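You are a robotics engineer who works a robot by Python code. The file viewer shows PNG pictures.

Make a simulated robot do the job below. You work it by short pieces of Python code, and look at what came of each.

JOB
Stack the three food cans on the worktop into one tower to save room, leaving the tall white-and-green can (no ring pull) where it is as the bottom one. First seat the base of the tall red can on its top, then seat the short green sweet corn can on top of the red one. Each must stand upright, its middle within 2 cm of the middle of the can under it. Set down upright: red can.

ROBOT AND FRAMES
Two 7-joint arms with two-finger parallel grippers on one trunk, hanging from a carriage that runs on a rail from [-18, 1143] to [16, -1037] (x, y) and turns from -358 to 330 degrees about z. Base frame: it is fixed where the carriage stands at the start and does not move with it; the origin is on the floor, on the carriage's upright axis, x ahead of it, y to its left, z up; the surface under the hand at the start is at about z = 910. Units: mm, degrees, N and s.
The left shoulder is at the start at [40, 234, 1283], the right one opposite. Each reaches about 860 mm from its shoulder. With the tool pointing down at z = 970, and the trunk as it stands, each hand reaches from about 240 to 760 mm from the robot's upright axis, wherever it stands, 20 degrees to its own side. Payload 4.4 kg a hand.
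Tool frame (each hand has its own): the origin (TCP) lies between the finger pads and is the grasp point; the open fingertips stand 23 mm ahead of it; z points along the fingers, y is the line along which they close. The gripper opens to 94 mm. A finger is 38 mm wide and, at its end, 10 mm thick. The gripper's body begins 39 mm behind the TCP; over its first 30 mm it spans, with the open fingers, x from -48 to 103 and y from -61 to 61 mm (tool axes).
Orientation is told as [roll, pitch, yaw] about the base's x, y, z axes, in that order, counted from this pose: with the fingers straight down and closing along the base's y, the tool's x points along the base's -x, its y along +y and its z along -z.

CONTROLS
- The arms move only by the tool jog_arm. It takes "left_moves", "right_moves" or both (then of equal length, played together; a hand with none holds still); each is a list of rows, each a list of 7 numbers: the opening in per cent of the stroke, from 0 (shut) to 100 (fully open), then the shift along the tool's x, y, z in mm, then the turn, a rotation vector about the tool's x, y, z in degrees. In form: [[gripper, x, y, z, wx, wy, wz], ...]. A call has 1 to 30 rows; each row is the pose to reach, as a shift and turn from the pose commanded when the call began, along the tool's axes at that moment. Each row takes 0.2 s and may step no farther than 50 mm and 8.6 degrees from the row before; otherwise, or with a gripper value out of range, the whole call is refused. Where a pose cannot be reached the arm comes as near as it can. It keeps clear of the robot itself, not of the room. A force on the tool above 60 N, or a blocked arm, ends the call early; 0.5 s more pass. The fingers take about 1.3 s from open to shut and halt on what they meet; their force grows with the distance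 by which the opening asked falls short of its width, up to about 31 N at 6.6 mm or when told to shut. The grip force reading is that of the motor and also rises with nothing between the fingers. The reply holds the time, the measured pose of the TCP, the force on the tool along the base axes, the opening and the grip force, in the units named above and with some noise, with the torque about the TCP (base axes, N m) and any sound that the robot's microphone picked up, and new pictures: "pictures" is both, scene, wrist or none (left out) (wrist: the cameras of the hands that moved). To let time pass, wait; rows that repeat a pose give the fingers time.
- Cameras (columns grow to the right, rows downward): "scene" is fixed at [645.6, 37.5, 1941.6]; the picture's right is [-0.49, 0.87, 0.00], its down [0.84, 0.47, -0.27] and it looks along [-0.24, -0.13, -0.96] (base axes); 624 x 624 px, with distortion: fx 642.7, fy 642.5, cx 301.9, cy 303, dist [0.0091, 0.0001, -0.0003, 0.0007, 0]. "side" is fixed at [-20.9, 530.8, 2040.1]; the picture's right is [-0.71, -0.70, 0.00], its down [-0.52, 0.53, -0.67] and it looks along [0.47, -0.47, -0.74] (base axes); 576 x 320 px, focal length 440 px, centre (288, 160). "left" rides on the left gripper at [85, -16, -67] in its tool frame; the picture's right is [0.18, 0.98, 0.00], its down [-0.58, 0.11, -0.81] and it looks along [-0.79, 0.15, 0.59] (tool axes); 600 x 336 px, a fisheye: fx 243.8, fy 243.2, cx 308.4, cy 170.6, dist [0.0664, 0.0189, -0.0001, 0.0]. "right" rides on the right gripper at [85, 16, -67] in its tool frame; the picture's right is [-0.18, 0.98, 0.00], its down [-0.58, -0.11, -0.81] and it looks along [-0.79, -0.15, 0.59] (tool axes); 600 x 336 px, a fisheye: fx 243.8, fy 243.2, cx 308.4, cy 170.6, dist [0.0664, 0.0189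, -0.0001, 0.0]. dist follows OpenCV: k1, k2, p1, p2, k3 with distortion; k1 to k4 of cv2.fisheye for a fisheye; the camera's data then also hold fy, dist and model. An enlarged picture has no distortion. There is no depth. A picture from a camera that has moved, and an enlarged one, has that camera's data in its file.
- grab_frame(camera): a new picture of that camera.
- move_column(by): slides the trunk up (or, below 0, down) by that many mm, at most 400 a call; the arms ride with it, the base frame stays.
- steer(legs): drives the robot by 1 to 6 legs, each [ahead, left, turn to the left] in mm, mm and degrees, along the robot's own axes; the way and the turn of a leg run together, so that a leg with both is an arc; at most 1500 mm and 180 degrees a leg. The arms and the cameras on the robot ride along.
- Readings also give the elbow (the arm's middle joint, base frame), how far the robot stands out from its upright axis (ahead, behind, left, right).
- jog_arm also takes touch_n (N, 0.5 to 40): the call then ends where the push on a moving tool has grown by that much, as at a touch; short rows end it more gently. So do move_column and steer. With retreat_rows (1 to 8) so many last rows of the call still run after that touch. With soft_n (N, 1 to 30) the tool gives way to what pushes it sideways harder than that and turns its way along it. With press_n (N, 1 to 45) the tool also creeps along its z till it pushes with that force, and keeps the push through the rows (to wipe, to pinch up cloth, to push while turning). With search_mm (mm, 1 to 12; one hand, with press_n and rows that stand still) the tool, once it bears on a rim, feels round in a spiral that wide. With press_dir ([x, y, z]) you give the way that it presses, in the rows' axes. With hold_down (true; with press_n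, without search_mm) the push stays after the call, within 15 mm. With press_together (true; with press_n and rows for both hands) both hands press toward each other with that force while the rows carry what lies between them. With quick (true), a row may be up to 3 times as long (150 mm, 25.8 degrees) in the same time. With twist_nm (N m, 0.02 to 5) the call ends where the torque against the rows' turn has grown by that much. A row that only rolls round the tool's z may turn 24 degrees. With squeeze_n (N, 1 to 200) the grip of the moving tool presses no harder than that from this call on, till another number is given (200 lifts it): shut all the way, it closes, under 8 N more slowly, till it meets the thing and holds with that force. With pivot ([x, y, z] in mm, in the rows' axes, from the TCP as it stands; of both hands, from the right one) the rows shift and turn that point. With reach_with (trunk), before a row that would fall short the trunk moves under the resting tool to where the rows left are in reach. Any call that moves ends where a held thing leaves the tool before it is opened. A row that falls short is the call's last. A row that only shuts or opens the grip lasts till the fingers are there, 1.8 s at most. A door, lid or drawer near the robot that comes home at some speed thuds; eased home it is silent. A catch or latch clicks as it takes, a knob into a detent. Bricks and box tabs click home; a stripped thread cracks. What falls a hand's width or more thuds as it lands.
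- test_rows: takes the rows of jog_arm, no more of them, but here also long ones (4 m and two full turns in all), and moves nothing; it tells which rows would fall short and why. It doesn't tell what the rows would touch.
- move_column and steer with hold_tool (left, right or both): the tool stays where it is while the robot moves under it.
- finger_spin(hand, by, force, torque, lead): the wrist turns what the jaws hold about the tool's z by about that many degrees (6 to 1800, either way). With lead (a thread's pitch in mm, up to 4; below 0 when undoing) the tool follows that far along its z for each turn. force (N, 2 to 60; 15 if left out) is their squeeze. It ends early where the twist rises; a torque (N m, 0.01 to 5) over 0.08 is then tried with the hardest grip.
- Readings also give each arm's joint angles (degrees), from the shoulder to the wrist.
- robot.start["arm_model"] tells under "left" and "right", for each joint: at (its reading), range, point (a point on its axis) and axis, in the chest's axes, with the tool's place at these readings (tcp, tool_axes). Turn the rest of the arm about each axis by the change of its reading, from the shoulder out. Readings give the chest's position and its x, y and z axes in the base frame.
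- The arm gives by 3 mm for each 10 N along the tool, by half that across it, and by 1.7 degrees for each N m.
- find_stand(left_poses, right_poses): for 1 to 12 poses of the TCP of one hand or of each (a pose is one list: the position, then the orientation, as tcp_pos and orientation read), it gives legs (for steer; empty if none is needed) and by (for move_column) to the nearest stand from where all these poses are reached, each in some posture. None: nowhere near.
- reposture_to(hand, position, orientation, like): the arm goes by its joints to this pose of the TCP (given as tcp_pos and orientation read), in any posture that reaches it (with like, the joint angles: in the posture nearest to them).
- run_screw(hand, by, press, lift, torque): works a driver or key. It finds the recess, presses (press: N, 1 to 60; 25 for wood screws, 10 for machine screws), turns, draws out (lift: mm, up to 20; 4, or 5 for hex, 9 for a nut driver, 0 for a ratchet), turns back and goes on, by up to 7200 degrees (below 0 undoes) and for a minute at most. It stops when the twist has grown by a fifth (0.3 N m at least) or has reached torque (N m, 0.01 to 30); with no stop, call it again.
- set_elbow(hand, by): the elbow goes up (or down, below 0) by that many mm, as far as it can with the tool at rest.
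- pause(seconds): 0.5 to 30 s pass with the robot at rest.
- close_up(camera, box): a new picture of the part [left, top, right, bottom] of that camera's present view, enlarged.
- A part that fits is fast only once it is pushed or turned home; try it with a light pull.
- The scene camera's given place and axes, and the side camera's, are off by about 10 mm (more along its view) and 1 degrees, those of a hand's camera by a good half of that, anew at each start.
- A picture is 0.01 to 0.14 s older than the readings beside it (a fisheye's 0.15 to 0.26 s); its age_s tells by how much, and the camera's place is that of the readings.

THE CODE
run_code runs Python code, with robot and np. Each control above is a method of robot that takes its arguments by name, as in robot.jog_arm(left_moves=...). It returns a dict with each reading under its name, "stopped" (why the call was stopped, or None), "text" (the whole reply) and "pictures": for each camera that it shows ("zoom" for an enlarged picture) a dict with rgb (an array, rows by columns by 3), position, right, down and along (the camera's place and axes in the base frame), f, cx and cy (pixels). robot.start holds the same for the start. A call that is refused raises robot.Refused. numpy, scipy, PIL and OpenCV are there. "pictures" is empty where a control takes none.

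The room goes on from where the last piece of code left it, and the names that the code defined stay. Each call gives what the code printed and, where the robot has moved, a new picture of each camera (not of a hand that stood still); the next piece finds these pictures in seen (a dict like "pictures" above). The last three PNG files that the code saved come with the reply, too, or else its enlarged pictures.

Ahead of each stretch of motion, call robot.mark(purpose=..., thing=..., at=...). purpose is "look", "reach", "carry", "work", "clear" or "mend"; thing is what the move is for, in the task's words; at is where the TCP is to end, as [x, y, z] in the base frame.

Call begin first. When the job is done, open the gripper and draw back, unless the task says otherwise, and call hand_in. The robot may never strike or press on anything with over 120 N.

Request:
begin()

```text
The code runs in /workdir/runs/start0.
clock: 0.0
left_tcp_pos: [572.4, 173.2, 1249.9]
left_orientation: [0.0, 0.0, 0.1]
left_force: [-0.1, -0.9, 0.4]
left_wrist_torque: [0.0, 0.03, 0.0]
left_width: 94.1
left_gripper_force: 0.0
left_joint angles: [86.2, 30.3, -62.7, 87.2, 85.1, -115.2, 55.1]
left_elbow: [375.9, 396.0, 1274.5]
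right_tcp_pos: [386.0, -300.6, 1346.7]
right_orientation: [0.0, 0.0, 0.0]
right_force: [-0.3, 0.1, -0.9]
right_wrist_torque: [0.02, 0.01, -0.01]
right_width: 94.0
right_gripper_force: 0.2
right_joint angles: [108.2, 61.0, -71.6, 117.6, -64.2, 115.2, -116.0]
right_elbow: [232.2, -547.5, 1354.8]
trunk travel left (down, up): [-500.0, 270.0]
robot x, y, heading: [-0.0, -2.4, -0.1]
stands out: [627.0, 94.0, 482.0, 623.0]
chest position: [0.5, -0.6, 1283.0]
chest axes: [[1.0, 0.0, 0.0], [0.0, 1.0, 0.0], [0.0, 0.0, 1.0]]
at 0 s; pictures: scene, right, left, side
```

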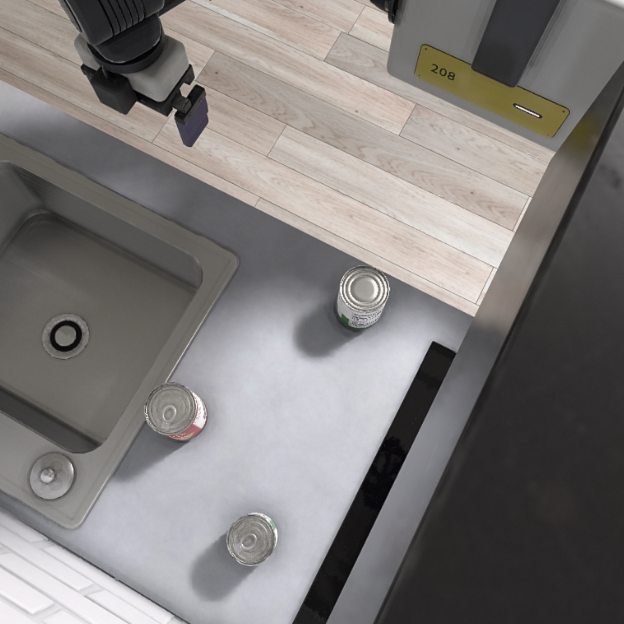

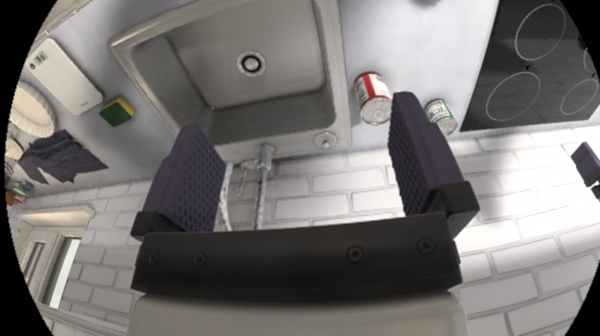

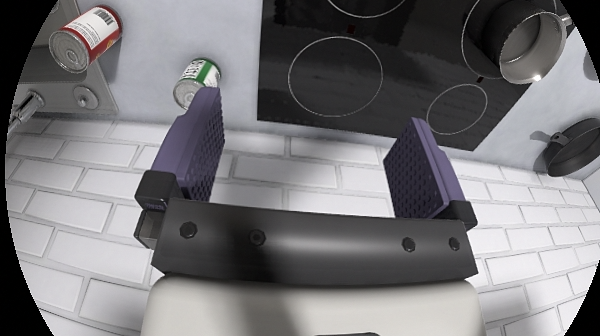

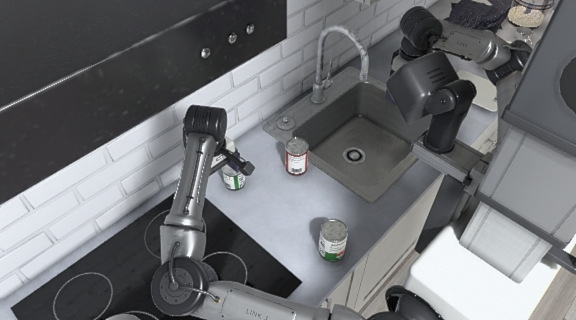

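```python
import json
print(robot.start.keys())
for k,v in robot.start['pictures'].items():
    print(k,{a:(b if a!='rgb' else b.shape) for a,b in v.items()})
print(robot.start['arm_model'])
from PIL import Image
Z={}
for n,b in dict(white=[315,250,415,350],red=[126,362,226,462],corn=[200,490,300,590]).items():
    r=robot.close_up(camera='scene',box=b)
    Z[n]=r['pictures']['zoom']
    print(n,{a:(b if a!='rgb' else b.shape) for a,b in Z[n].items()})
    Image.fromarray(Z[n]['rgb']).save(f'z_{n}.png')
```

```text
dict_keys(['stopped', 'text', 'clock', 'left_tcp_pos', 'left_orientation', 'left_force', 'left_wrist_torque', 'left_width', 'left_gripper_force', 'left_joint angles', 'left_elbow', 'right_tcp_pos', 'right_orientation', 'right_force', 'right_wrist_torque', 'right_width', 'right_gripper_force', 'right_joint angles', 'right_elbow', 'trunk travel left (down, up)', 'robot x, y, heading', 'stands out', 'chest position', 'chest axes', 'pictures', 'arm_model'])
scene {'position': array([ 645.6,   37.5, 1941.6]), 'right': array([-0.4922,  0.8705,  0.    ]), 'down': array([ 0.8375,  0.4736, -0.2725]), 'along': array([-0.2372, -0.1341, -0.9622]), 'f': 642.7, 'cx': 301.9, 'cy': 303.0, 'fy': 642.5, 'dist': array([ 0.0091,  0.0001, -0.0003,  0.0007,  0.    ]), 'model': 'radial', 'age_s': 0.025, 'rgb': (624, 624, 3)}
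right {'position': array([ 302.1, -284.9, 1412. ]), 'right': array([ 1.848e-01,  9.828e-01, -4.000e-04]), 'down': array([ 0.5808, -0.1089,  0.8068]), 'along': array([ 0.7928, -0.1494, -0.5909]), 'f': 243.8, 'cx': 308.4, 'cy': 170.6, 'fy': 243.2, 'dist': array([ 0.0664,  0.0189, -0.0001,  0.    ]), 'model': 'fisheye', 'age_s': 0.209, 'rgb': (336, 600, 3)}
left {'position': array([ 488.5,  159.2, 1315.6]), 'right': array([-0.1842,  0.9829, -0.0014]), 'down': array([0.5807, 0.1099, 0.8067]), 'along': array([ 0.793 ,  0.1477, -0.5911]), 'f': 243.8, 'cx': 308.4, 'cy': 170.6, 'fy': 243.2, 'dist': array([ 0.0664,  0.0189, -0.0001,  0.    ]), 'model': 'fisheye', 'age_s': 0.202, 'rgb': (336, 600, 3)}
side {'position': array([ -20.9,  530.8, 2040.1]), 'right': array([-0.71  , -0.7042,  0.    ]), 'down': array([-0.5238,  0.5281, -0.6684]), 'along': array([ 0.4706, -0.4745, -0.7438]), 'f': 439.6, 'cx': 288.0, 'cy': 160.0, 'age_s': 0.044, 'rgb': (320, 576, 3)}
{'left': {'at': [86.24, 30.29, -62.69, 87.24, 85.12, -115.17, 55.07], 'range': [[-66.0, 170.0], [-23.0, 147.0], [-147.0, 147.0], [2.0, 144.0], [-164.0, 164.0], [-115.0, 115.0], [-172.0, 172.0]], 'point': [[40.0, 161.4, 0.0], [40.0, 234.3, 0.0], [136.8, 291.0, -6.3], [377.6, 399.3, -7.8], [457.8, 338.9, 34.1], [572.5, 174.7, 128.2], [572.5, 174.7, 73.2]], 'axis': [[0.0, -1.0, 0.0], [0.0655, 0.0, 0.9979], [-0.8616, -0.5044, 0.0566], [0.1727, -0.3961, -0.9018], [-0.5182, 0.742, -0.4252], [-0.8199, -0.5726, 0.0], [0.0001, 0.0, 1.0]], 'slides': [False, False, False, False, False, False, False], 'tcp': [572.5, 174.7, -33.8], 'tool_axes': [[-1.0, 0.0, 0.0001], [0.0, 1.0, 0.0], [-0.0001, 0.0, -1.0]]}, 'right': {'at': [108.21, 60.97, -71.6, 117.57, -64.25, 115.16, -116.03], 'range': [[-66.0, 170.0], [-23.0, 147.0], [-147.0, 147.0], [2.0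, 144.0], [-164.0, 164.0], [-115.0, 115.0], [-172.0, 172.0]], 'point': [[40.0, -161.4, 0.0], [40.0, -234.4, 0.0], [91.8, -332.6, 17.1], [234.2, -547.4, 74.3], [298.4, -480.3, 130.9], [386.5, -300.3, 225.0], [386.5, -300.3, 170.0]], 'axis': [[0.0, -1.0, 0.0], [0.3124, 0.0, -0.9499], [0.461, -0.8743, 0.1516], [-0.5586, -0.1532, 0.8152], [0.3978, 0.8129, 0.4253], [-0.8982, 0.4395, 0.0001], [0.0, 0.0002, -1.0]], 'slides': [False, False, False, False, False, False, False], 'tcp': [386.5, -300.3, 63.0], 'tool_axes': [[-1.0, 0.0007, 0.0], [0.0007, 1.0, 0.0002], [0.0, 0.0002, -1.0]]}}
white {'position': array([ 645.6,   37.5, 1941.6]), 'right': array([-0.4922,  0.8705,  0.    ]), 'down': array([ 0.8375,  0.4736, -0.2725]), 'along': array([-0.2372, -0.1341, -0.9622]), 'f': 4012.1, 'cx': -81.6, 'cy': 330.6, 'age_s': 0.025, 'rgb': (624, 624, 3)}
red {'position': array([ 645.6,   37.5, 1941.6]), 'right': array([-0.4922,  0.8705,  0.    ]), 'down': array([ 0.8375,  0.4736, -0.2725]), 'along': array([-0.2372, -0.1341, -0.9622]), 'f': 4012.1, 'cx': 1097.6, 'cy': -368.8, 'age_s': 0.025, 'rgb': (624, 624, 3)}
corn {'position': array([ 645.6,   37.5, 1941.6]), 'right': array([-0.4922,  0.8705,  0.    ]), 'down': array([ 0.8375,  0.4736, -0.2725]), 'along': array([-0.2372, -0.1341, -0.9622]), 'f': 4012.1, 'cx': 636.2, 'cy': -1166.6, 'age_s': 0.025, 'rgb': (624, 624, 3)}
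at 0 s; pictures: z_white.png, z_red.png, z_corn.png
```

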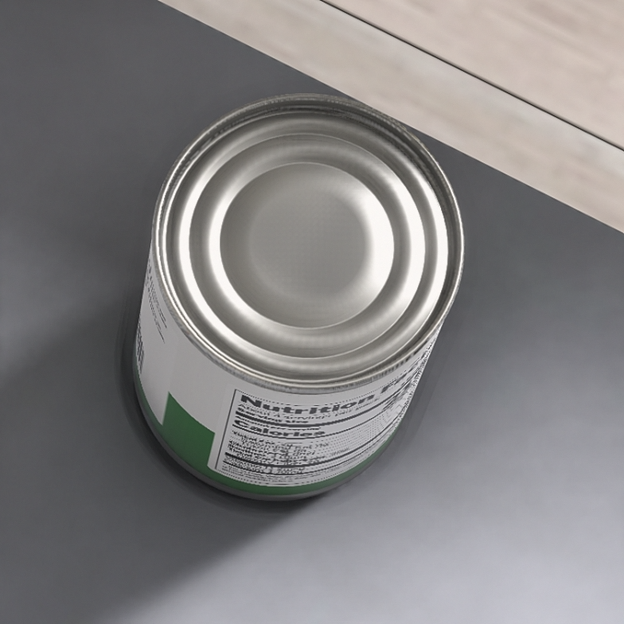

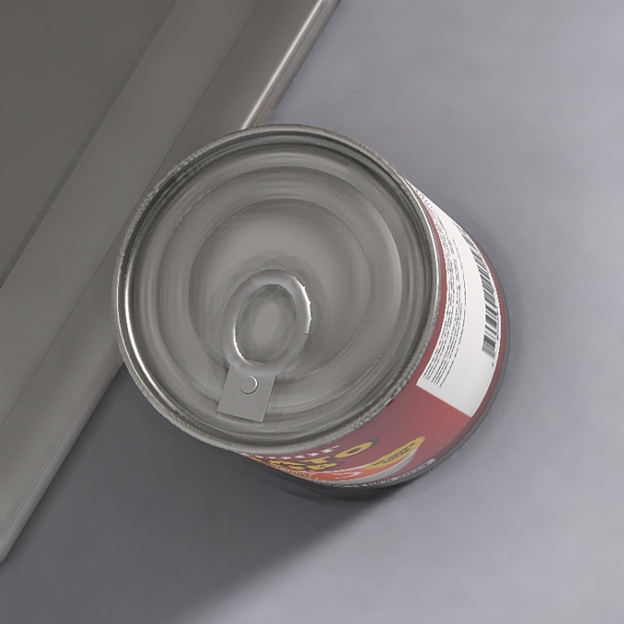

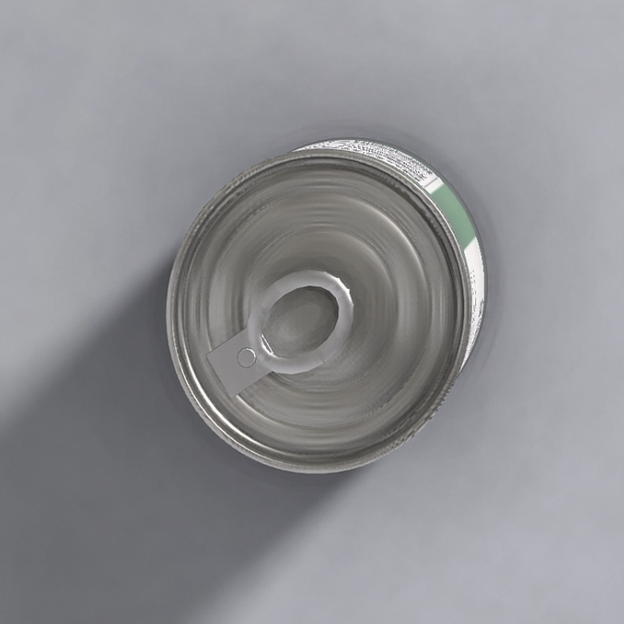

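```python
S={}
for n,b in dict(white=[303,211,363,271],red=[266,127,326,187],corn=[204,145,264,205]).items():
    r=robot.close_up(camera='side',box=b)
    S[n]=r['pictures']['zoom']
    print(n,{a:(b if a!='rgb' else b.shape) for a,b in S[n].items()})
    Image.fromarray(S[n]['rgb']).save(f's_{n}.png')
```

```text
white {'position': array([ -20.9,  530.8, 2040.1]), 'right': array([-0.71  , -0.7042,  0.    ]), 'down': array([-0.5238,  0.5281, -0.6684]), 'along': array([ 0.4706, -0.4745, -0.7438]), 'f': 2344.5, 'cx': 48.0, 'cy': -272.0, 'age_s': 0.044, 'rgb': (320, 576, 3)}
red {'position': array([ -20.9,  530.8, 2040.1]), 'right': array([-0.71  , -0.7042,  0.    ]), 'down': array([-0.5238,  0.5281, -0.6684]), 'along': array([ 0.4706, -0.4745, -0.7438]), 'f': 2344.5, 'cx': 245.3, 'cy': 176.0, 'age_s': 0.044, 'rgb': (320, 576, 3)}
corn {'position': array([ -20.9,  530.8, 2040.1]), 'right': array([-0.71  , -0.7042,  0.    ]), 'down': array([-0.5238,  0.5281, -0.6684]), 'along': array([ 0.4706, -0.4745, -0.7438]), 'f': 2344.5, 'cx': 576.0, 'cy': 80.0, 'age_s': 0.044, 'rgb': (320, 576, 3)}
at 0 s; pictures: s_white.png, s_red.png, s_corn.png
```

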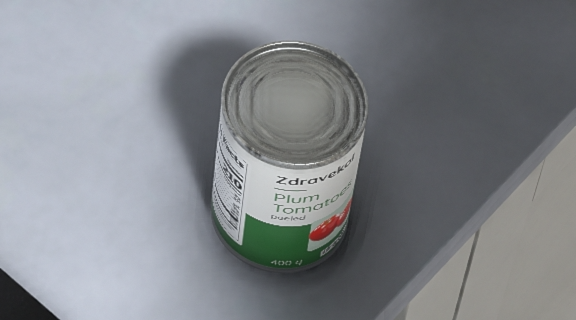

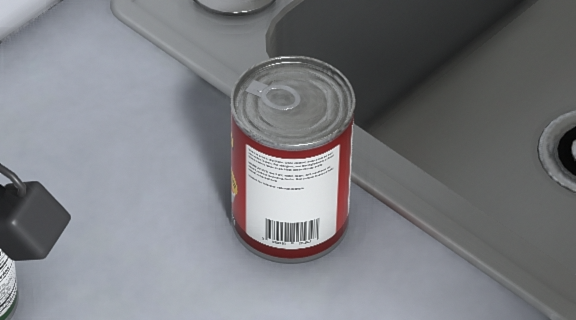

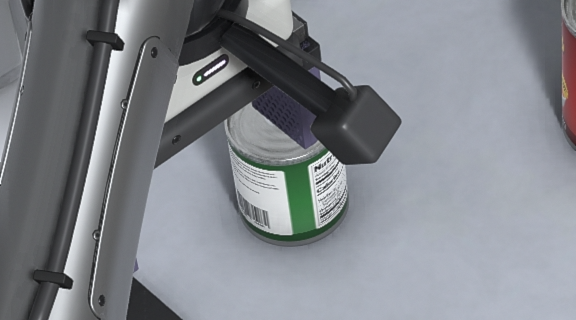

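```python
import cv2
from scipy.optimize import least_squares
from scipy.spatial.transform import Rotation as Rot
def ray(c,u,v):
    fy=c.get('fy',c['f'])
    m=c.get('model')
    if m=='fisheye':
        K=np.array([[c['f'],0,c['cx']],[0,fy,c['cy']],[0,0,1]])
        p=cv2.fisheye.undistortPoints(np.array([[[u,v]]],float),K,np.array(c['dist'],float))[0,0]
    elif m=='radial':
        K=np.array([[c['f'],0,c['cx']],[0,fy,c['cy']],[0,0,1]])
        p=cv2.undistortPoints(np.array([[[u,v]]],float),K,np.array(c['dist'],float))[0,0]
    else:
        p=[(u-c['cx'])/c['f'],(v-c['cy'])/fy]
    d=p[0]*np.array(c['right'])+p[1]*np.array(c['down'])+np.array(c['along'])
    return np.array(c['position'],float),d/np.linalg.norm(d)
def proj(c,P):
    P=np.atleast_2d(P)-c['position']
    x,y,z=P@c['right'],P@c['down'],P@c['along']
    fy=c.get('fy',c['f']); m=c.get('model')
    if m=='fisheye':
        r=np.hypot(x,y); th=np.arctan2(r,z); k=c['dist']
        td=th*(1+k[0]*th**2+k[1]*th**4+k[2]*th**6+k[3]*th**8)
        a,b=td*x/r,td*y/r
    else:
        a,b=x/z,y/z
        if m=='radial':
            k=c['dist']; r2=a*a+b*b; s=1+k[0]*r2+k[1]*r2**2
            a,b=a*s+2*k[2]*a*b+k[3]*(r2+2*a*a), b*s+k[2]*(r2+2*b*b)+2*k[3]*a*b
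    return np.c_[c['f']*a+c['cx'],fy*b+c['cy']]
def onz(c,u,v,z):
    o,d=ray(c,u,v); return o+d*(z-o[2])/d[2]
def tri(*rs):
    A=np.zeros((3,3));b=np.zeros(3)
    for o,d in rs:
        M=np.eye(3)-np.outer(d,d);A+=M;b+=M@o
    p=np.linalg.solve(A,b)
    return p,[round(float(np.linalg.norm(np.cross(p-o,d))),1) for o,d in rs]
print('white',tri(ray(Z['white'],308,243),ray(S['white'],294,104)))
print('red',tri(ray(Z['red'],279,288),ray(S['red'],293,103)))
print('corn',tri(ray(Z['corn'],319,311),ray(S['corn'],284,121)))
H={}
for n,cam,b in [('Lred','left',[30,0,140,90]),('Lcorn','left',[160,45,240,125]),('Rred','right',[335,60,415,140]),('Rcorn','right',[405,85,475,150])]:
    r=robot.close_up(camera=cam,box=b); H[n]=r['pictures']['zoom']
    print(n,{a:(b if a!='rgb' else b.shape) for a,b in H[n].items()})
Image.fromarray(np.vstack([np.hstack([H['Lred']['rgb'],H['Lcorn']['rgb']]),np.hstack([H['Rred']['rgb'],H['Rcorn']['rgb']])])).save('h.png')
```

```text
white (array([ 353.03658858,  -21.61787628, 1023.00932158]), [1.9, 1.9])
red (array([ 644.67163533, -177.95475475, 1023.08775045]), [2.2, 2.2])
corn (array([742.24917644,   9.98339624, 993.86664552]), [2.6, 2.6])
Lred {'position': array([ 488.5,  159.2, 1315.6]), 'right': array([-0.1842,  0.9829, -0.0014]), 'down': array([0.5807, 0.1099, 0.8067]), 'along': array([ 0.793 ,  0.1477, -0.5911]), 'f': 342.3, 'cx': 733.8, 'cy': 733.8, 'age_s': 0.202, 'rgb': (600, 600, 3)}
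Lcorn {'position': array([ 488.5,  159.2, 1315.6]), 'right': array([-0.1842,  0.9829, -0.0014]), 'down': array([0.5807, 0.1099, 0.8067]), 'along': array([ 0.793 ,  0.1477, -0.5911]), 'f': 1361.0, 'cx': 993.3, 'cy': 853.0, 'age_s': 0.202, 'rgb': (600, 600, 3)}
Rred {'position': array([ 302.1, -284.9, 1412. ]), 'right': array([ 1.848e-01,  9.828e-01, -4.000e-04]), 'down': array([ 0.5808, -0.1089,  0.8068]), 'along': array([ 0.7928, -0.1494, -0.5909]), 'f': 1574.7, 'cx': -171.3, 'cy': 799.6, 'age_s': 0.209, 'rgb': (600, 600, 3)}
Rcorn {'position': array([ 302.1, -284.9, 1412. ]), 'right': array([ 1.848e-01,  9.828e-01, -4.000e-04]), 'down': array([ 0.5808, -0.1089,  0.8068]), 'along': array([ 0.7928, -0.1494, -0.5909]), 'f': 1523.0, 'cx': -630.8, 'cy': 684.4, 'age_s': 0.209, 'rgb': (600, 600, 3)}
at 0 s; pictures: h.png
```

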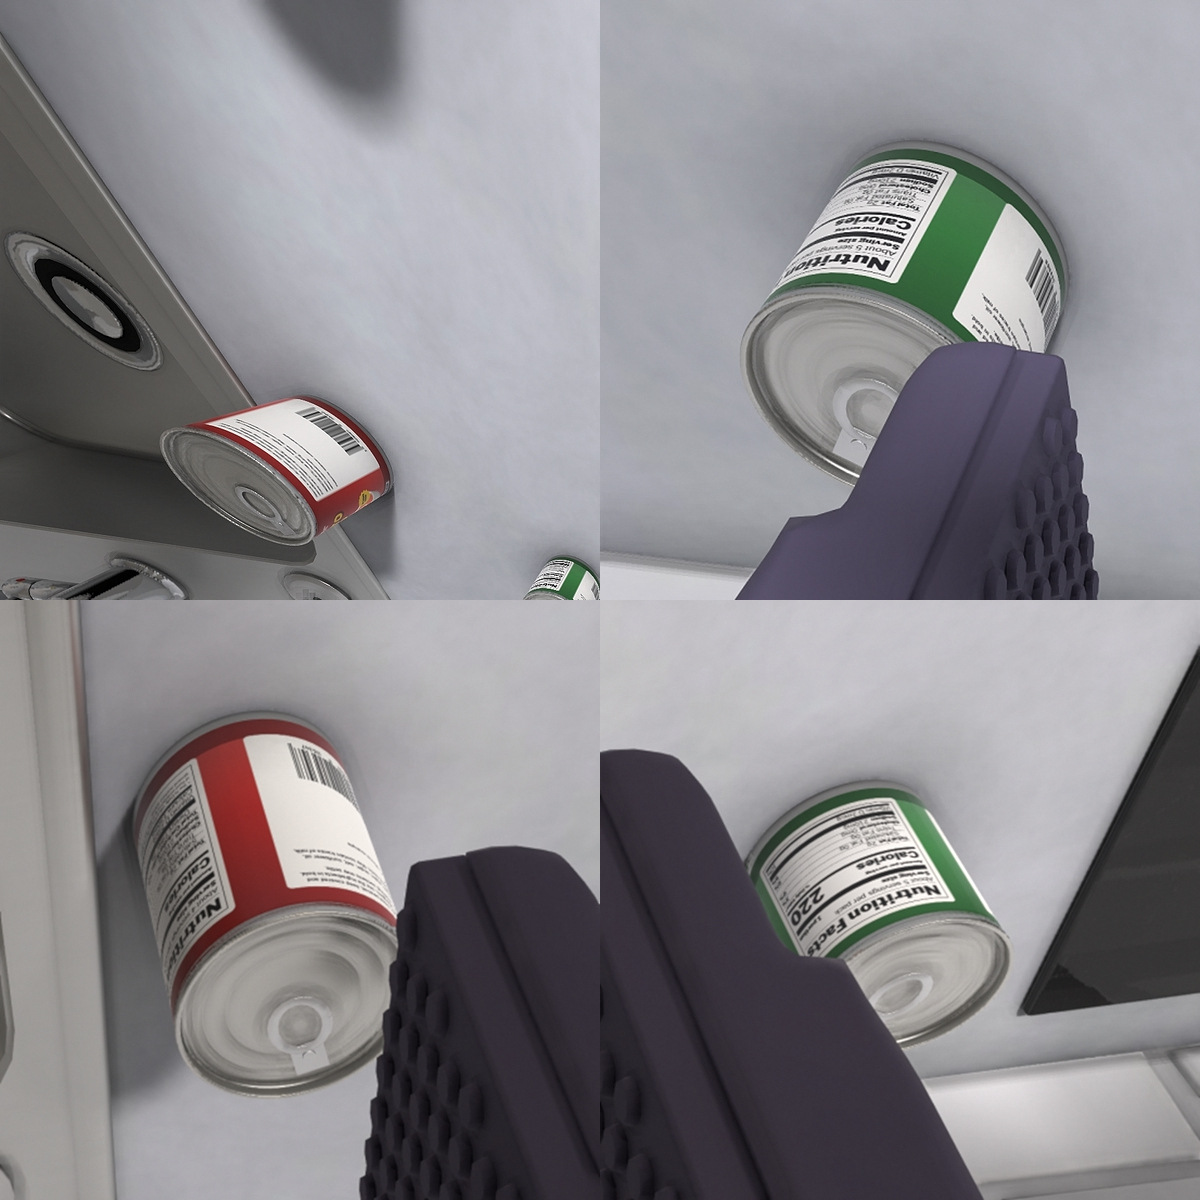

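```python
def adj(c,e):
    R=Rot.from_rotvec(np.radians(e[3:6])).as_matrix()
    d=dict(c); d['position']=np.array(c['position'])+e[:3]
    for k in('right','down','along'): d[k]=R@np.array(c[k])
    return d
obs=[ # pic, camkey, can, top pts, bottom pts
 (Z['white'],'scene','white',[(152,240),(465,250),(303,93),(312,393)],[(265,499),(160,443),(345,481)]),
 (Z['red'],'scene','red',[(113,295),(445,275),(285,124),(278,453)],[(510,335),(350,488),(460,447)]),
 (Z['corn'],'scene','corn',[(166,318),(471,305),(325,148),(310,473)],[(345,138),(486,280),(440,174)]),
 (S['white'],'side','white',[(221,100),(367,106),(291,41),(297,167)],[(280,273),(230,253),(330,256)]),
 (S['red'],'side','red',[(231,103),(355,102),(293,56),(293,149)],[(291,263),(245,245),(335,246)]),
 (S['corn'],'side','corn',[(224,120),(285,166),(245,152)],[(293,246),(255,232),(335,228)]),
 (H['Lred'],'left','red',[(160,442),(185,424),(295,545),(318,525),(205,503)],[(310,396),(394,470),(360,419)]),
 (H['Lcorn'],'left','corn',[(140,355),(230,285),(320,312),(190,452)],[(325,140),(470,275),(420,180)]),
 (H['Rred'],'right','red',[(173,425),(255,496),(310,302),(350,462)],[(260,110),(165,158),(330,127)]),
 (H['Rcorn'],'right','corn',[(414,350),(360,312),(315,444),(380,413)],[(260,179),(180,213),(320,196)]),
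]
cams=['scene','side','left','right']; cans=['white','red','corn']
def circ(x,y,z,r,n=360):
    t=np.linspace(0,2*np.pi,n,endpoint=False); return np.c_[x+r*np.cos(t),y+r*np.sin(t),np.full(n,z)]
def cres(c,pts,x,y,z,r):
    out=[]
    for u,v in pts:
        p=onz(c,u,v,z); out.append(np.hypot(p[0]-x,p[1]-y)-r)
    return out
def unpack(p):
    C={n:p[4*i:4*i+4] for i,n in enumerate(cans)}; E={n:p[13+6*i:19+6*i] for i,n in enumerate(cams)}
    return C,p[12],E
def res(p):
    C,z0,E=unpack(p); r=[]
    for pic,ck,cn,tp,bp in obs:
        c=adj(pic,E[ck]);x,y,h,rr=C[cn]
        r+=list(np.array(cres(c,tp,x,y,z0+h,rr))/0.6)+list(np.array(cres(c,bp,x,y,z0,rr))/1.0)
    for n in cams:
        s=1 if n in('scene','side') else .55
        r+=list(E[n][:3]/(7*s))+list(E[n][3:]/(0.65*s))
    r.append((z0-910)/3)
    return np.array(r)
p0=np.r_[353,-22,110,37,645,-178,110,37,742,10,85,37,910,np.zeros(24)]
f=least_squares(res,p0,loss='soft_l1'); C,z0,E=unpack(f.x)
np.set_printoptions(precision=2,suppress=True,linewidth=150)
print(C,z0,E); print(res(f.x))
sd=np.sqrt(np.diag(np.linalg.inv(f.jac.T@f.jac)));print(sd[:13])
def overlay(pic,c,cyls):
    im=pic['rgb'].copy()
    for x,y,za,zb,r in cyls:
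        for z,col in((za,(0,255,255)),(zb,(255,255,0))):
            for u,v in proj(c,circ(x,y,z,r,72)):
                if np.isfinite(u) and abs(u)<5000 and abs(v)<5000: cv2.circle(im,(int(round(u)),int(round(v))),1,col,-1)
    return im
def tile(ims,nc,w=None):
    h=max(i.shape[0] for i in ims);w=max(i.shape[1] for i in ims)
    nr=-(-len(ims)//nc);o=np.zeros((h*nr,w*nc,3),np.uint8)
    for k,i in enumerate(ims): o[k//nc*h:k//nc*h+i.shape[0],k%nc*w:k%nc*w+i.shape[1]]=i
    return o
ims=[overlay(pic,adj(pic,E[ck]),[(C[cn][0],C[cn][1],z0,z0+C[cn][2],C[cn][3])]) for pic,ck,cn,_,_ in obs]
Image.fromarray(tile(ims[:6],3)[:950]).save('o1.png');Image.fromarray(tile(ims[6:],2)).save('o2.png')
```

```text
{'white': array([354.22, -26.  , 108.83,  37.63]), 'red': array([ 647.64, -183.14,  106.84,   37.99]), 'corn': array([745.48,   5.48,  79.08,  34.57])} 908.5812234005809 {'scene': array([ 2.2 , -2.74, -2.3 , -0.18,  0.04,  0.  ]), 'side': array([ 4.4 , -5.04,  3.86,  0.3 ,  0.28,  0.05]), 'left': array([-0.03, -1.84,  0.11,  0.18,  0.99, -0.12]), 'right': array([-1.93, 12.  ,  1.81,  0.37,  0.34,  0.5 ])}
[ 0.09 -0.16  0.13  0.24 -0.05 -0.22 -0.08 -0.09  0.03 -0.21 -1.63 -0.42 -0.49 -0.22 -1.44 -0.26 -1.04 -0.33 -1.37  0.16 -0.54 -0.45 -0.58  0.3
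  0.19  0.09  0.25  0.26 -1.19 -0.8   0.73  1.08  0.17 -0.8  -1.    0.87  5.24 -1.53  0.93 -1.01 -0.74 -0.07  0.75  0.14  2.84  1.94 -1.6   0.7
  2.67 -0.1   0.66  0.84  2.42 -0.3  -1.27  0.25 -0.24  2.07  0.3  -6.09 -0.67 -1.93  1.54 -0.52  0.48 -0.21  3.06  0.12  1.36 -1.1   0.31 -0.39
 -0.33 -0.28  0.06  0.01  0.63 -0.72  0.55  0.46  0.43  0.07 -0.01 -0.48  0.03  0.5   2.78 -0.34 -0.5   3.12  0.47  1.05  0.95  1.41 -0.47]
[3.6  4.56 1.64 0.32 3.95 4.85 1.1  0.33 4.33 4.48 1.05 0.39 3.09]
at 0 s; pictures: o1.png, o2.png
```

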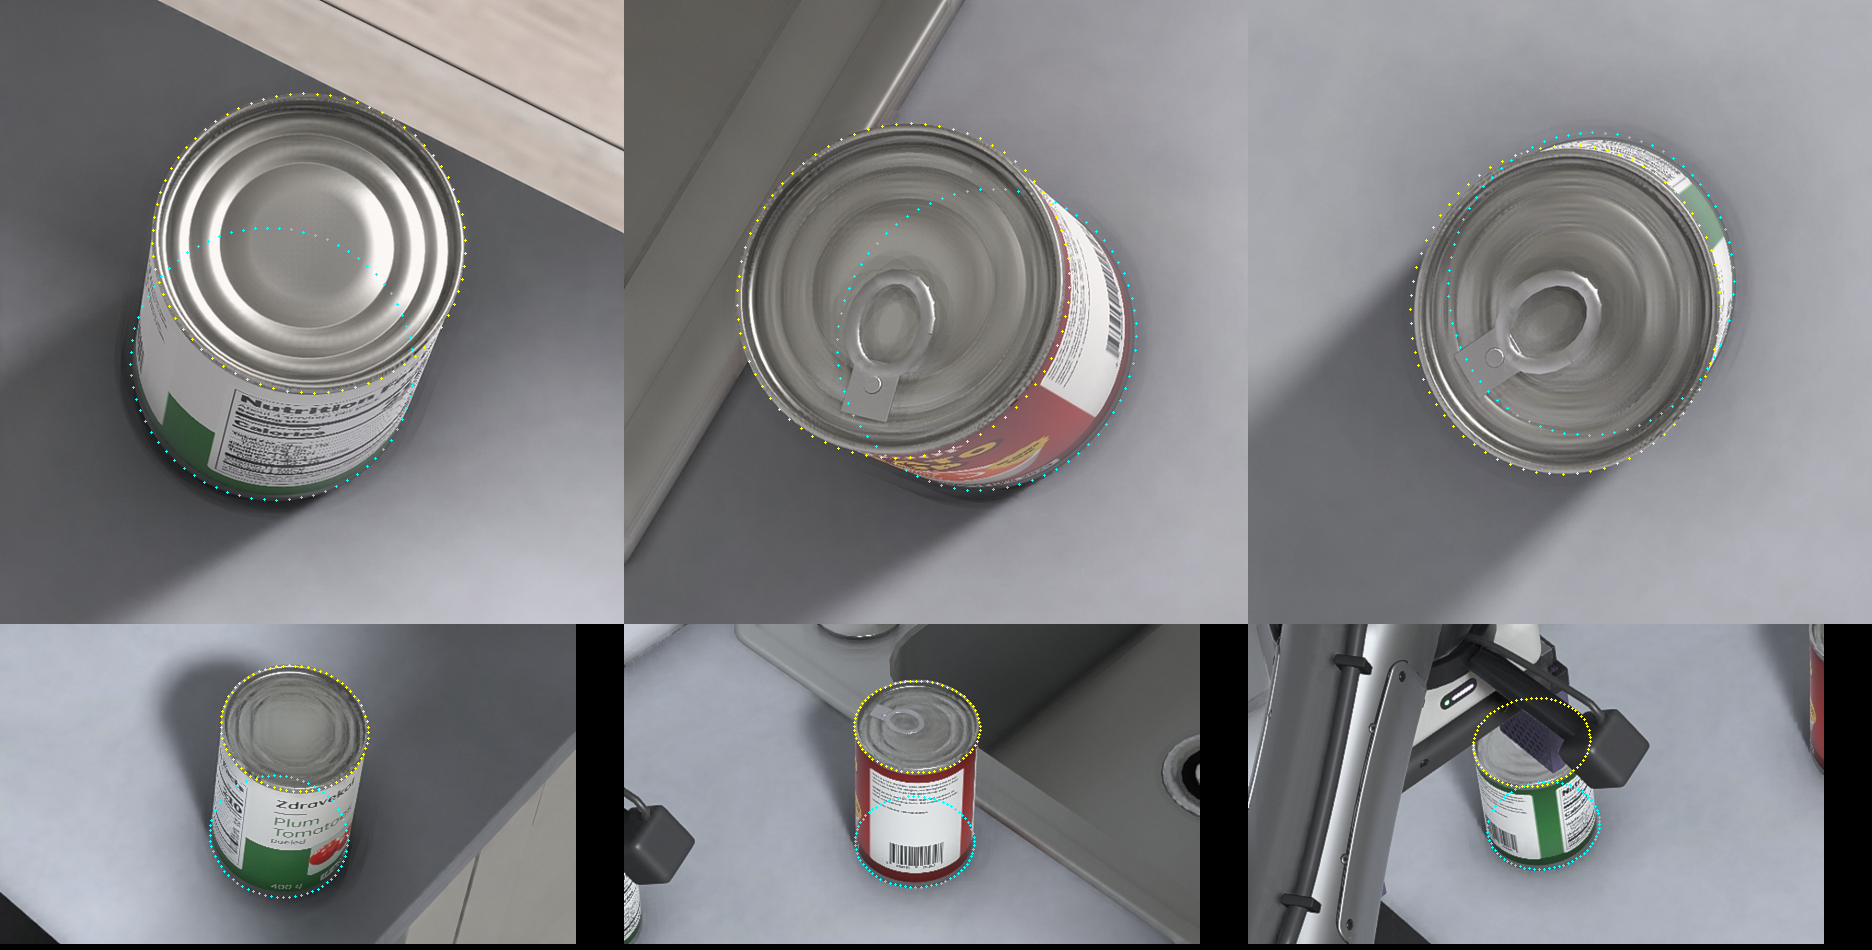

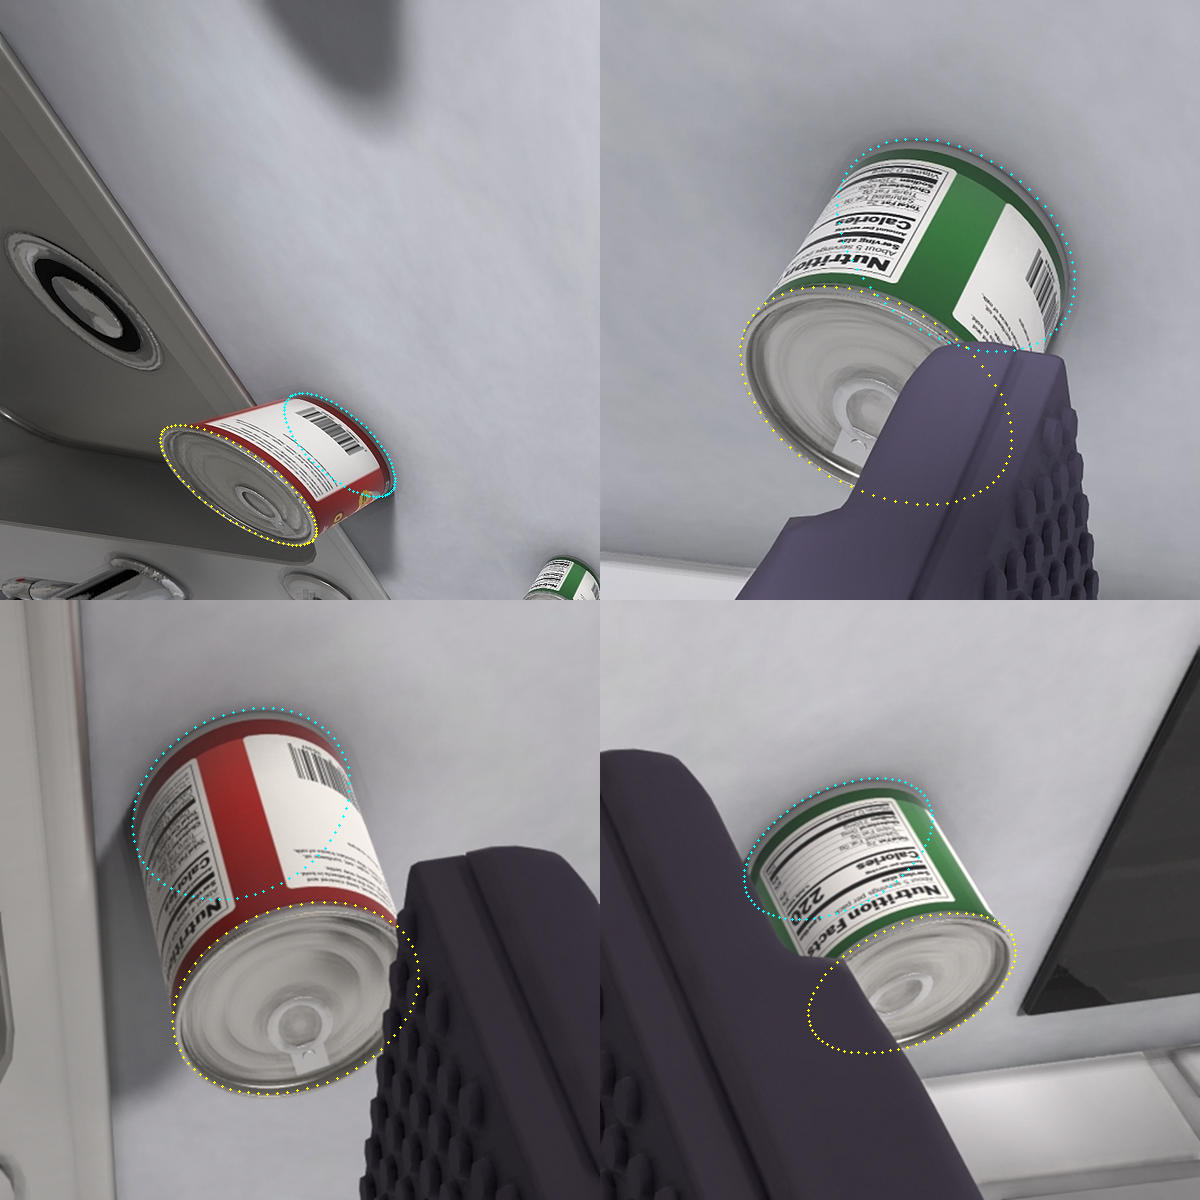

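```python
R0=np.diag([-1.,1,-1])
def Rof(o): return Rot.from_euler('xyz',o,degrees=True).as_matrix()@R0
state=dict(robot.start)
def pose(h,s=None):
    s=s or state
    return np.array(s[h+'_tcp_pos'],float),Rof(s[h+'_orientation'])
def torows(h,pts,start=None):
    p0,Rr=start or pose(h); rows=[]
    for g,p,R in pts:
        rows.append([float(g)]+[float(a) for a in Rr.T@(np.array(p)-p0)]+[float(a) for a in Rot.from_matrix(Rr.T@R).as_rotvec(degrees=True)])
    return rows
for yaw in (0,20,40):
    pts=[(100,p,Rof([0,0,yaw])) for p in [(648,-183,1080),(648,-183,990),(648,-183,1120),(354,-26,1130),(354,-26,1100),(354,-26,1190),(600,0,1150),(745,5,1050),(745,5,965),(600,0,1200),(354,-26,1210),(354,-26,1180),(354,-26,1260)]]
    print(yaw,robot.test_rows(right_moves=torows('right',pts))['text'])
for yaw in (0,-20,-40):
    pts=[(100,p,Rof([0,0,yaw])) for p in [(745,5,1050),(745,5,965),(600,0,1200),(354,-26,1210),(354,-26,1180),(354,-26,1260)]]
    print(yaw,robot.test_rows(left_moves=torows('left',pts))['text'])
FR=robot.close_up(camera='right',box=[120,60,500,320])['pictures']['zoom']
FL=robot.close_up(camera='left',box=[120,60,500,320])['pictures']['zoom']
for c in(FR,FL):print({a:(b if a!='rgb' else b.shape) for a,b in c.items()})
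Image.fromarray(np.vstack([cv2.resize(robot.start['pictures'][k]['rgb'],None,fx=2.5,fy=2.5,interpolation=cv2.INTER_CUBIC) for k in('right','left')])).save('f.png')
```

```text
0 right hand would fall short: row 8, 9, 10 (row 8: the arm is stretched; short by 57.0 mm and 0.0 degrees; another posture of the arm reaches the last pose; with reach_with the robot looks for a place from which the rows are in reach)
20 right hand would fall short: row 8, 9, 10 (row 8: joint 7 at its end (1 is at the shoulder); short by 56.0 mm and 0.0 degrees; another posture of the arm reaches the last pose; with reach_with the robot looks for a place from which the rows are in reach)
40 right hand would fall short: row 1, 2, 3, 8, 9, 10 (row 1: joint 7 at its end (1 is at the shoulder); short by 25.0 mm and 3.0 degrees; another posture of the arm reaches the last pose; with reach_with the robot looks for a place from which the rows are in reach)
0 left hand would fall short: row 1, 2, 3 (row 1: the arm is stretched; short by 55.0 mm and 0.0 degrees; another posture of the arm reaches the last pose; with reach_with the robot looks for a place from which the rows are in reach)
-20 left hand would fall short: row 1, 2, 3 (row 1: the arm is stretched; short by 54.0 mm and 4.0 degrees; another posture of the arm reaches the last pose; with reach_with the robot looks for a place from which the rows are in reach)
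-40 left hand would fall short: row 1, 2, 3 (row 1: the arm is stretched; short by 55.0 mm and 7.0 degrees; another posture of the arm reaches the last pose; with reach_with the robot looks for a place from which the rows are in reach)
{'position': array([ 302.1, -284.9, 1412. ]), 'right': array([ 0.18,  0.98, -0.  ]), 'down': array([ 0.58, -0.11,  0.81]), 'along': array([ 0.79, -0.15, -0.59]), 'f': 286.8, 'cx': 296.3, 'cy': 264.2, 'age_s': 0.209, 'rgb': (600, 600, 3)}
{'position': array([ 488.5,  159.2, 1315.6]), 'right': array([-0.18,  0.98, -0.  ]), 'down': array([0.58, 0.11, 0.81]), 'along': array([ 0.79,  0.15, -0.59]), 'f': 286.8, 'cx': 296.3, 'cy': 264.2, 'age_s': 0.202, 'rgb': (600, 600, 3)}
at 0 s; pictures: scene, side, f.png
```

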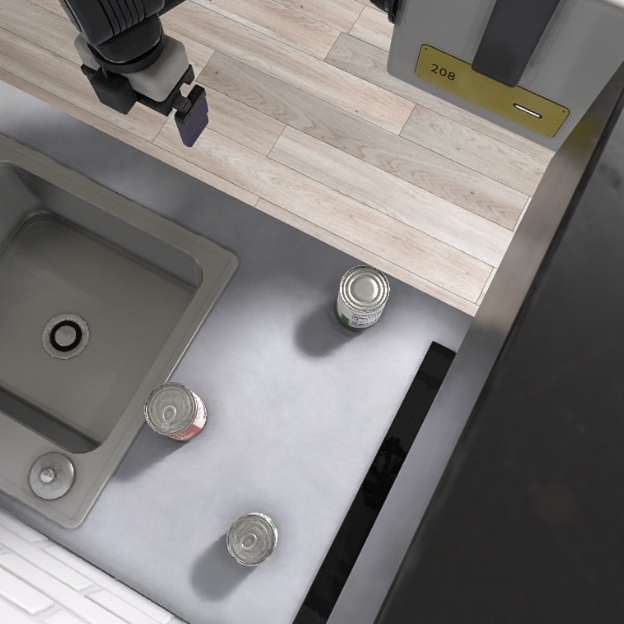

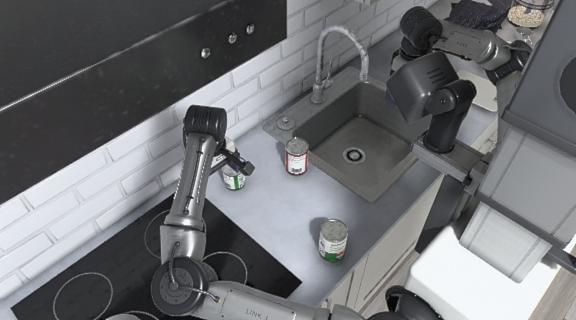

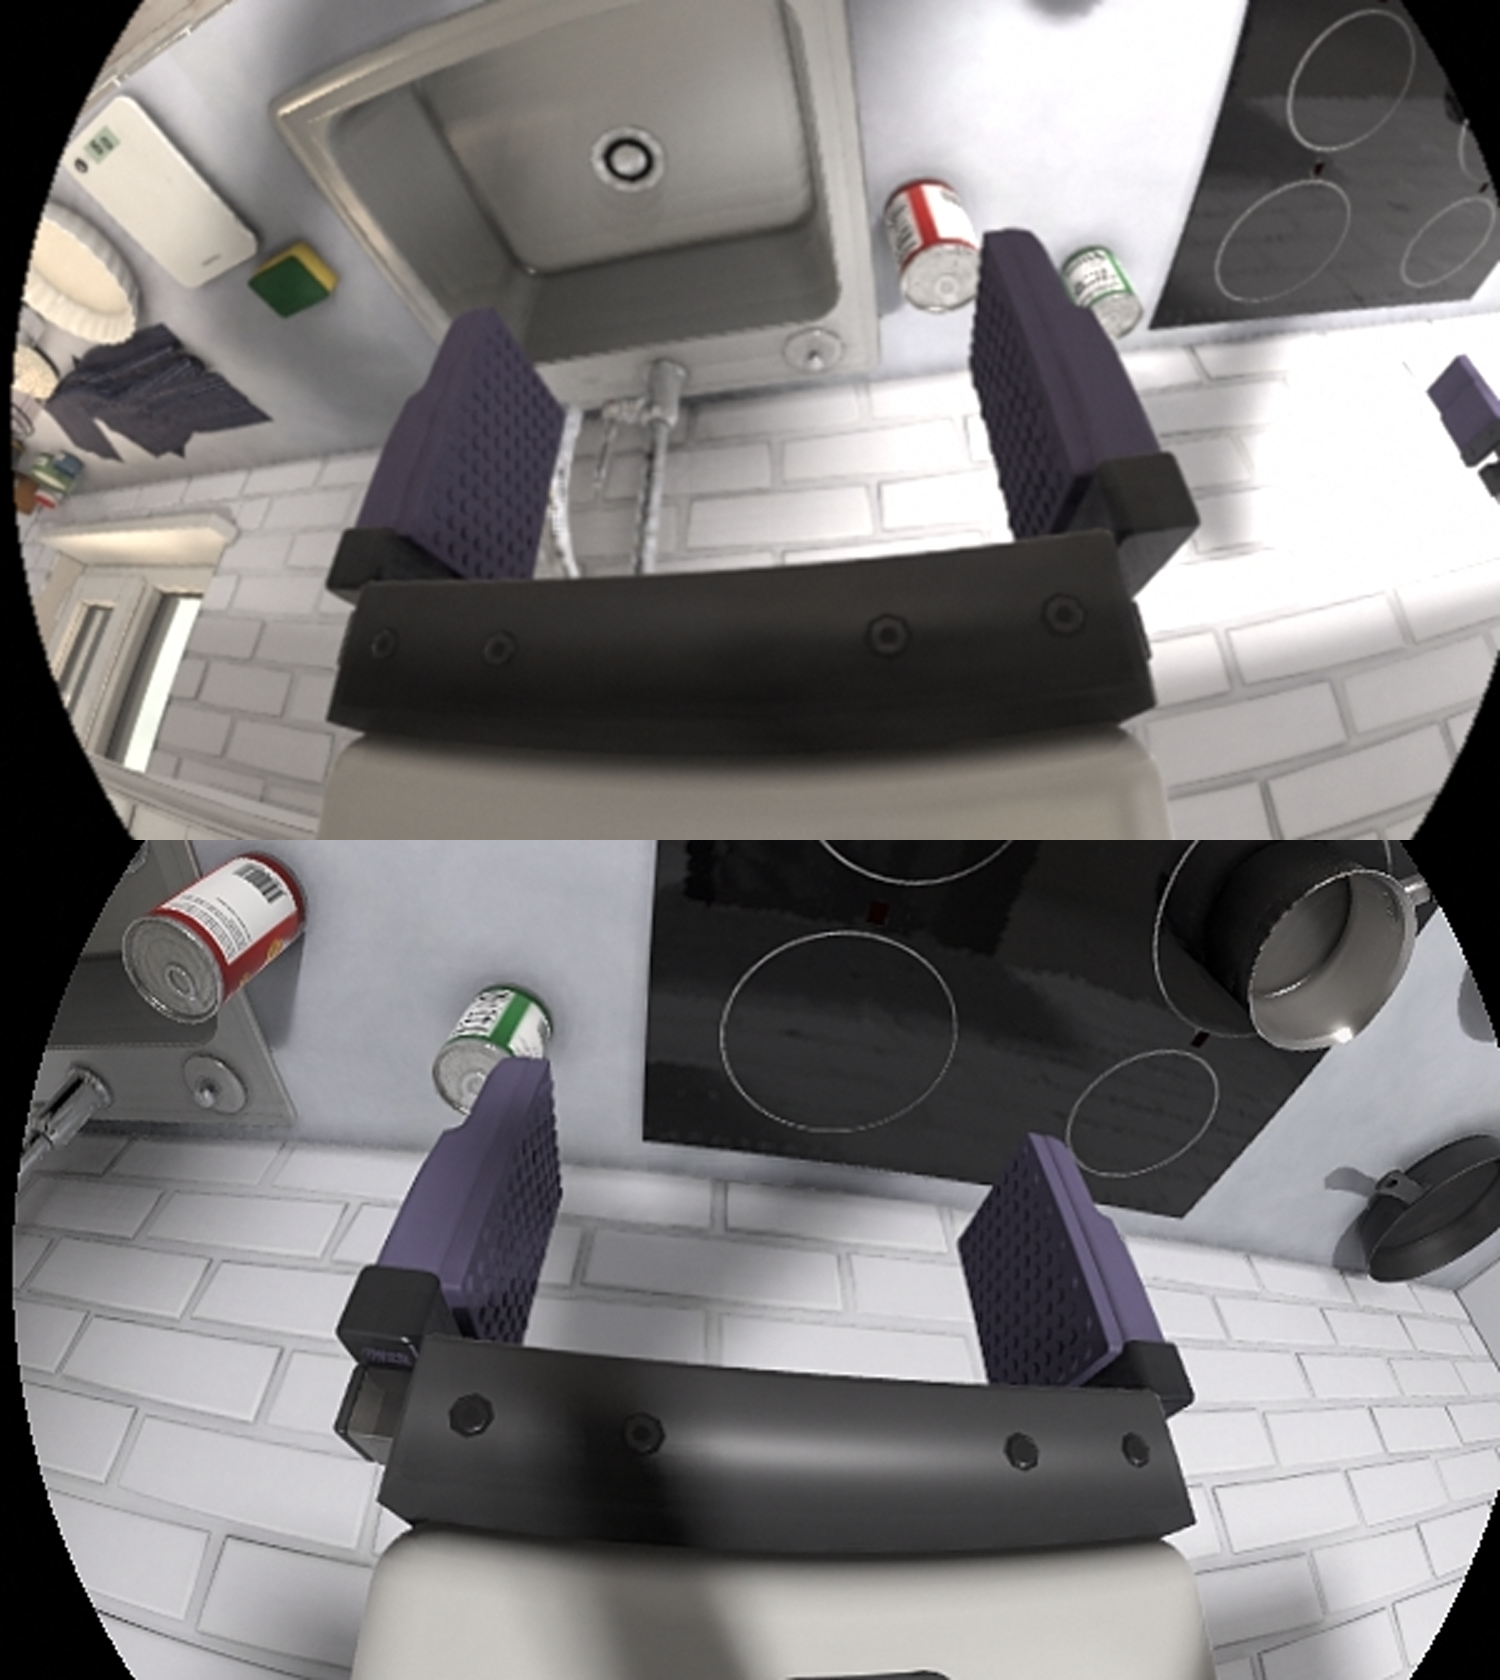

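```python
P0=robot.start['pictures']
cS,cD,cL,cR=[adj(P0[k],E[k]) for k in('scene','side','left','right')]
print('tap base',tri(ray(cD,318,100),ray(cR,267,149)))
print('spout end',tri(ray(cD,365,80),ray(cR,229,163)))
print('wall',onz(cS,100,568,910),onz(cL,200,124,910),onz(cD,200,173,910))
print('front edge',onz(cS,200,180,910),onz(cS,470,315,910))
poses=[[648,-183,1080,0,0,0],[648,-183,990,0,0,0],[354,-26,1100,0,0,0],[354,-26,1190,0,0,0],[745,5,1050,0,0,0],[745,5,963,0,0,0],[354,-26,1260,0,0,0]]
r=robot.find_stand(right_poses=poses);print(r['text'])
AM=robot.start['arm_model']
def fk(h,q):
    m=AM[h];T=np.eye(4);pts=[]
    for i in range(7):
        a=np.array(m['axis'][i]);a/=np.linalg.norm(a);p=np.array(m['point'][i])
        pts.append((T@np.r_[p,1])[:3])
        Rr=Rot.from_rotvec(a*np.radians(q[i]-m['at'][i])).as_matrix()
        Ti=np.eye(4);Ti[:3,:3]=Rr;Ti[:3,3]=p-Rr@p;T=T@Ti
    return (T@np.r_[m['tcp'],1])[:3],T[:3,:3]@np.array(m['tool_axes']).T,pts
def ik(h,p,R,q0,head=0,chest=(0,0,1283)):
    Rh=Rot.from_euler('z',head,degrees=True).as_matrix()
    pc=Rh.T@(np.array(p)-chest);Rc=Rh.T@R
    rg=np.array(AM[h]['range'])
    q0=np.clip(q0,rg[:,0]+.6,rg[:,1]-.6)
    def rr(q):
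        a,b,_=fk(h,q); return np.r_[a-pc,Rot.from_matrix(b@Rc.T).as_rotvec(degrees=True)*3,(q-q0)*.01]
    s=least_squares(rr,q0,bounds=(rg[:,0]+.5,rg[:,1]-.5))
    return s.x,np.linalg.norm(s.fun[:6]),Rh@fk(h,s.x)[2][3]+chest
for head in(20,25,30):
    q=np.array(AM['right']['at']);print('head',head)
    for p in [(600,-170,1150),(648,-183,990),(500,-100,1150),(354,-26,1100),(354,-26,1190),(550,0,1180),(745,5,1050),(745,5,963),(550,0,1200),(354,-26,1180),(354,-26,1270)]:
        q,e,el=ik('right',p,Rof([0,0,0]),q,head);print(p,q.round(),round(e,1),el.round())
```

```text
tap base (array([ 833.76, -497.04,  906.9 ]), [1.8, 1.8])
spout end (array([ 627.03, -485.85, 1125.82]), [1.6, 1.6])
wall [ 898.38 -171.86  910.  ] [882.77 -21.87 910.  ] [860.09  62.99 910.  ]
front edge [ 285.35 -379.37  910.  ] [274.56 140.18 910.  ]
legs: [[0.0, 0.0, 60.0]]
by: -300.0
head 20
(600, -170, 1150) [  89.   63.  -85.  103.  -89.   95. -119.] 0.0 [ 414. -438. 1284.]
(648, -183, 990) [  76.   58.  -90.   88.  -97.   77. -128.] 0.0 [ 427. -412. 1227.]
(500, -100, 1150) [ 90.  59. -85. 122. -87.  94. -97.] 0.0 [ 428. -418. 1286.]
(354, -26, 1100) [ 84.  44. -88. 141. -94.  92. -64.] 0.0 [ 471. -331. 1254.]
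(354, -26, 1190) [ 94.  44. -80. 139. -78.  96. -63.] 0.0 [ 472. -328. 1311.]
(550, 0, 1180) [ 93.  42. -84. 104. -86.  97. -98.] 0.0 [ 477. -316. 1300.]
(745, 5, 1050) [  84.   24.  -89.   48.  -93.   85. -136.] 0.0 [ 491. -199. 1244.]
(745, 5, 963) [  77.   20.  -90.   39.  -95.   77. -140.] 0.0 [ 483. -176. 1199.]
(550, 0, 1200) [ 96.  41. -86. 103. -84.  97. -98.] 0.0 [ 476. -315. 1318.]
(354, -26, 1180) [ 97.  44. -85. 140. -79.  92. -64.] 0.0 [ 470. -331. 1323.]
(354, -26, 1270) [107.  43. -78. 134. -64.  98. -66.] 0.0 [ 461. -330. 1374.]
head 25
(600, -170, 1150) [  90.   71.  -85.  107.  -89.   95. -118.] 0.0 [ 420. -441. 1285.]
(648, -183, 990) [  75.   65.  -91.   93.  -97.   76. -127.] 0.0 [ 435. -417. 1236.]
(500, -100, 1150) [ 90.  66. -85. 126. -87.  94. -96.] 0.0 [ 437. -420. 1287.]
(354, -26, 1100) [  96.   49. -101.  143.  -92.   83.  -61.] 3.6 [ 489. -319. 1303.]
(354, -26, 1190) [106.  50. -92. 143. -75.  88. -62.] 0.0 [ 479. -328. 1357.]
(550, 0, 1180) [102.  49. -96. 108. -82.  90. -96.] 0.0 [ 486. -321. 1336.]
(745, 5, 1050) [  88.   33.  -99.   57.  -86.   80. -131.] 0.0 [ 510. -216. 1265.]
(745, 5, 963) [  80.   30. -100.   50.  -87.   73. -134.] 0.0 [ 506. -197. 1219.]
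(550, 0, 1200) [104.  49. -95. 108. -80.  92. -96.] 0.0 [ 485. -320. 1344.]
(354, -26, 1180) [106.  50. -94. 143. -77.  87. -62.] 0.0 [ 480. -328. 1354.]
(354, -26, 1270) [116.  49. -86. 138. -62.  93. -65.] 0.0 [ 465. -332. 1401.]
head 30
(600, -170, 1150) [  90.   79.  -86.  111.  -88.   94. -117.] 0.0 [ 423. -444. 1286.]
(648, -183, 990) [  76.   73.  -94.   97.  -96.   74. -125.] 0.0 [ 442. -419. 1247.]
(500, -100, 1150) [ 91.  74. -85. 129. -86.  94. -95.] 0.0 [ 443. -421. 1288.]
(354, -26, 1100) [ 134.   35. -146.  143.  -82.   47.  -64.] 18.6 [ 466. -232. 1483.]
(354, -26, 1190) [ 153.   35. -146.  143.  -59.   51.  -79.] 12.8 [ 397. -274. 1553.]
(550, 0, 1180) [ 138.   41. -146.  113.  -62.   61. -104.] 0.0 [ 454. -278. 1485.]
(745, 5, 1050) [ 106.   34. -140.   64.  -57.   62. -134.] 0.0 [ 521. -189. 1351.]
(745, 5, 963) [  96.   31. -139.   58.  -57.   56. -136.] 0.0 [ 527. -170. 1295.]
(550, 0, 1200) [ 140.   42. -145.  112.  -61.   65. -104.] 0.0 [ 450. -285. 1488.]
(354, -26, 1180) [ 151.   35. -146.  143.  -61.   51.  -78.] 14.5 [ 406. -268. 1547.]
(354, -26, 1270) [ 163.   41. -140.  141.  -48.   63.  -84.] 0.0 [ 362. -327. 1559.]
at 0 s; pictures: scene, side
```

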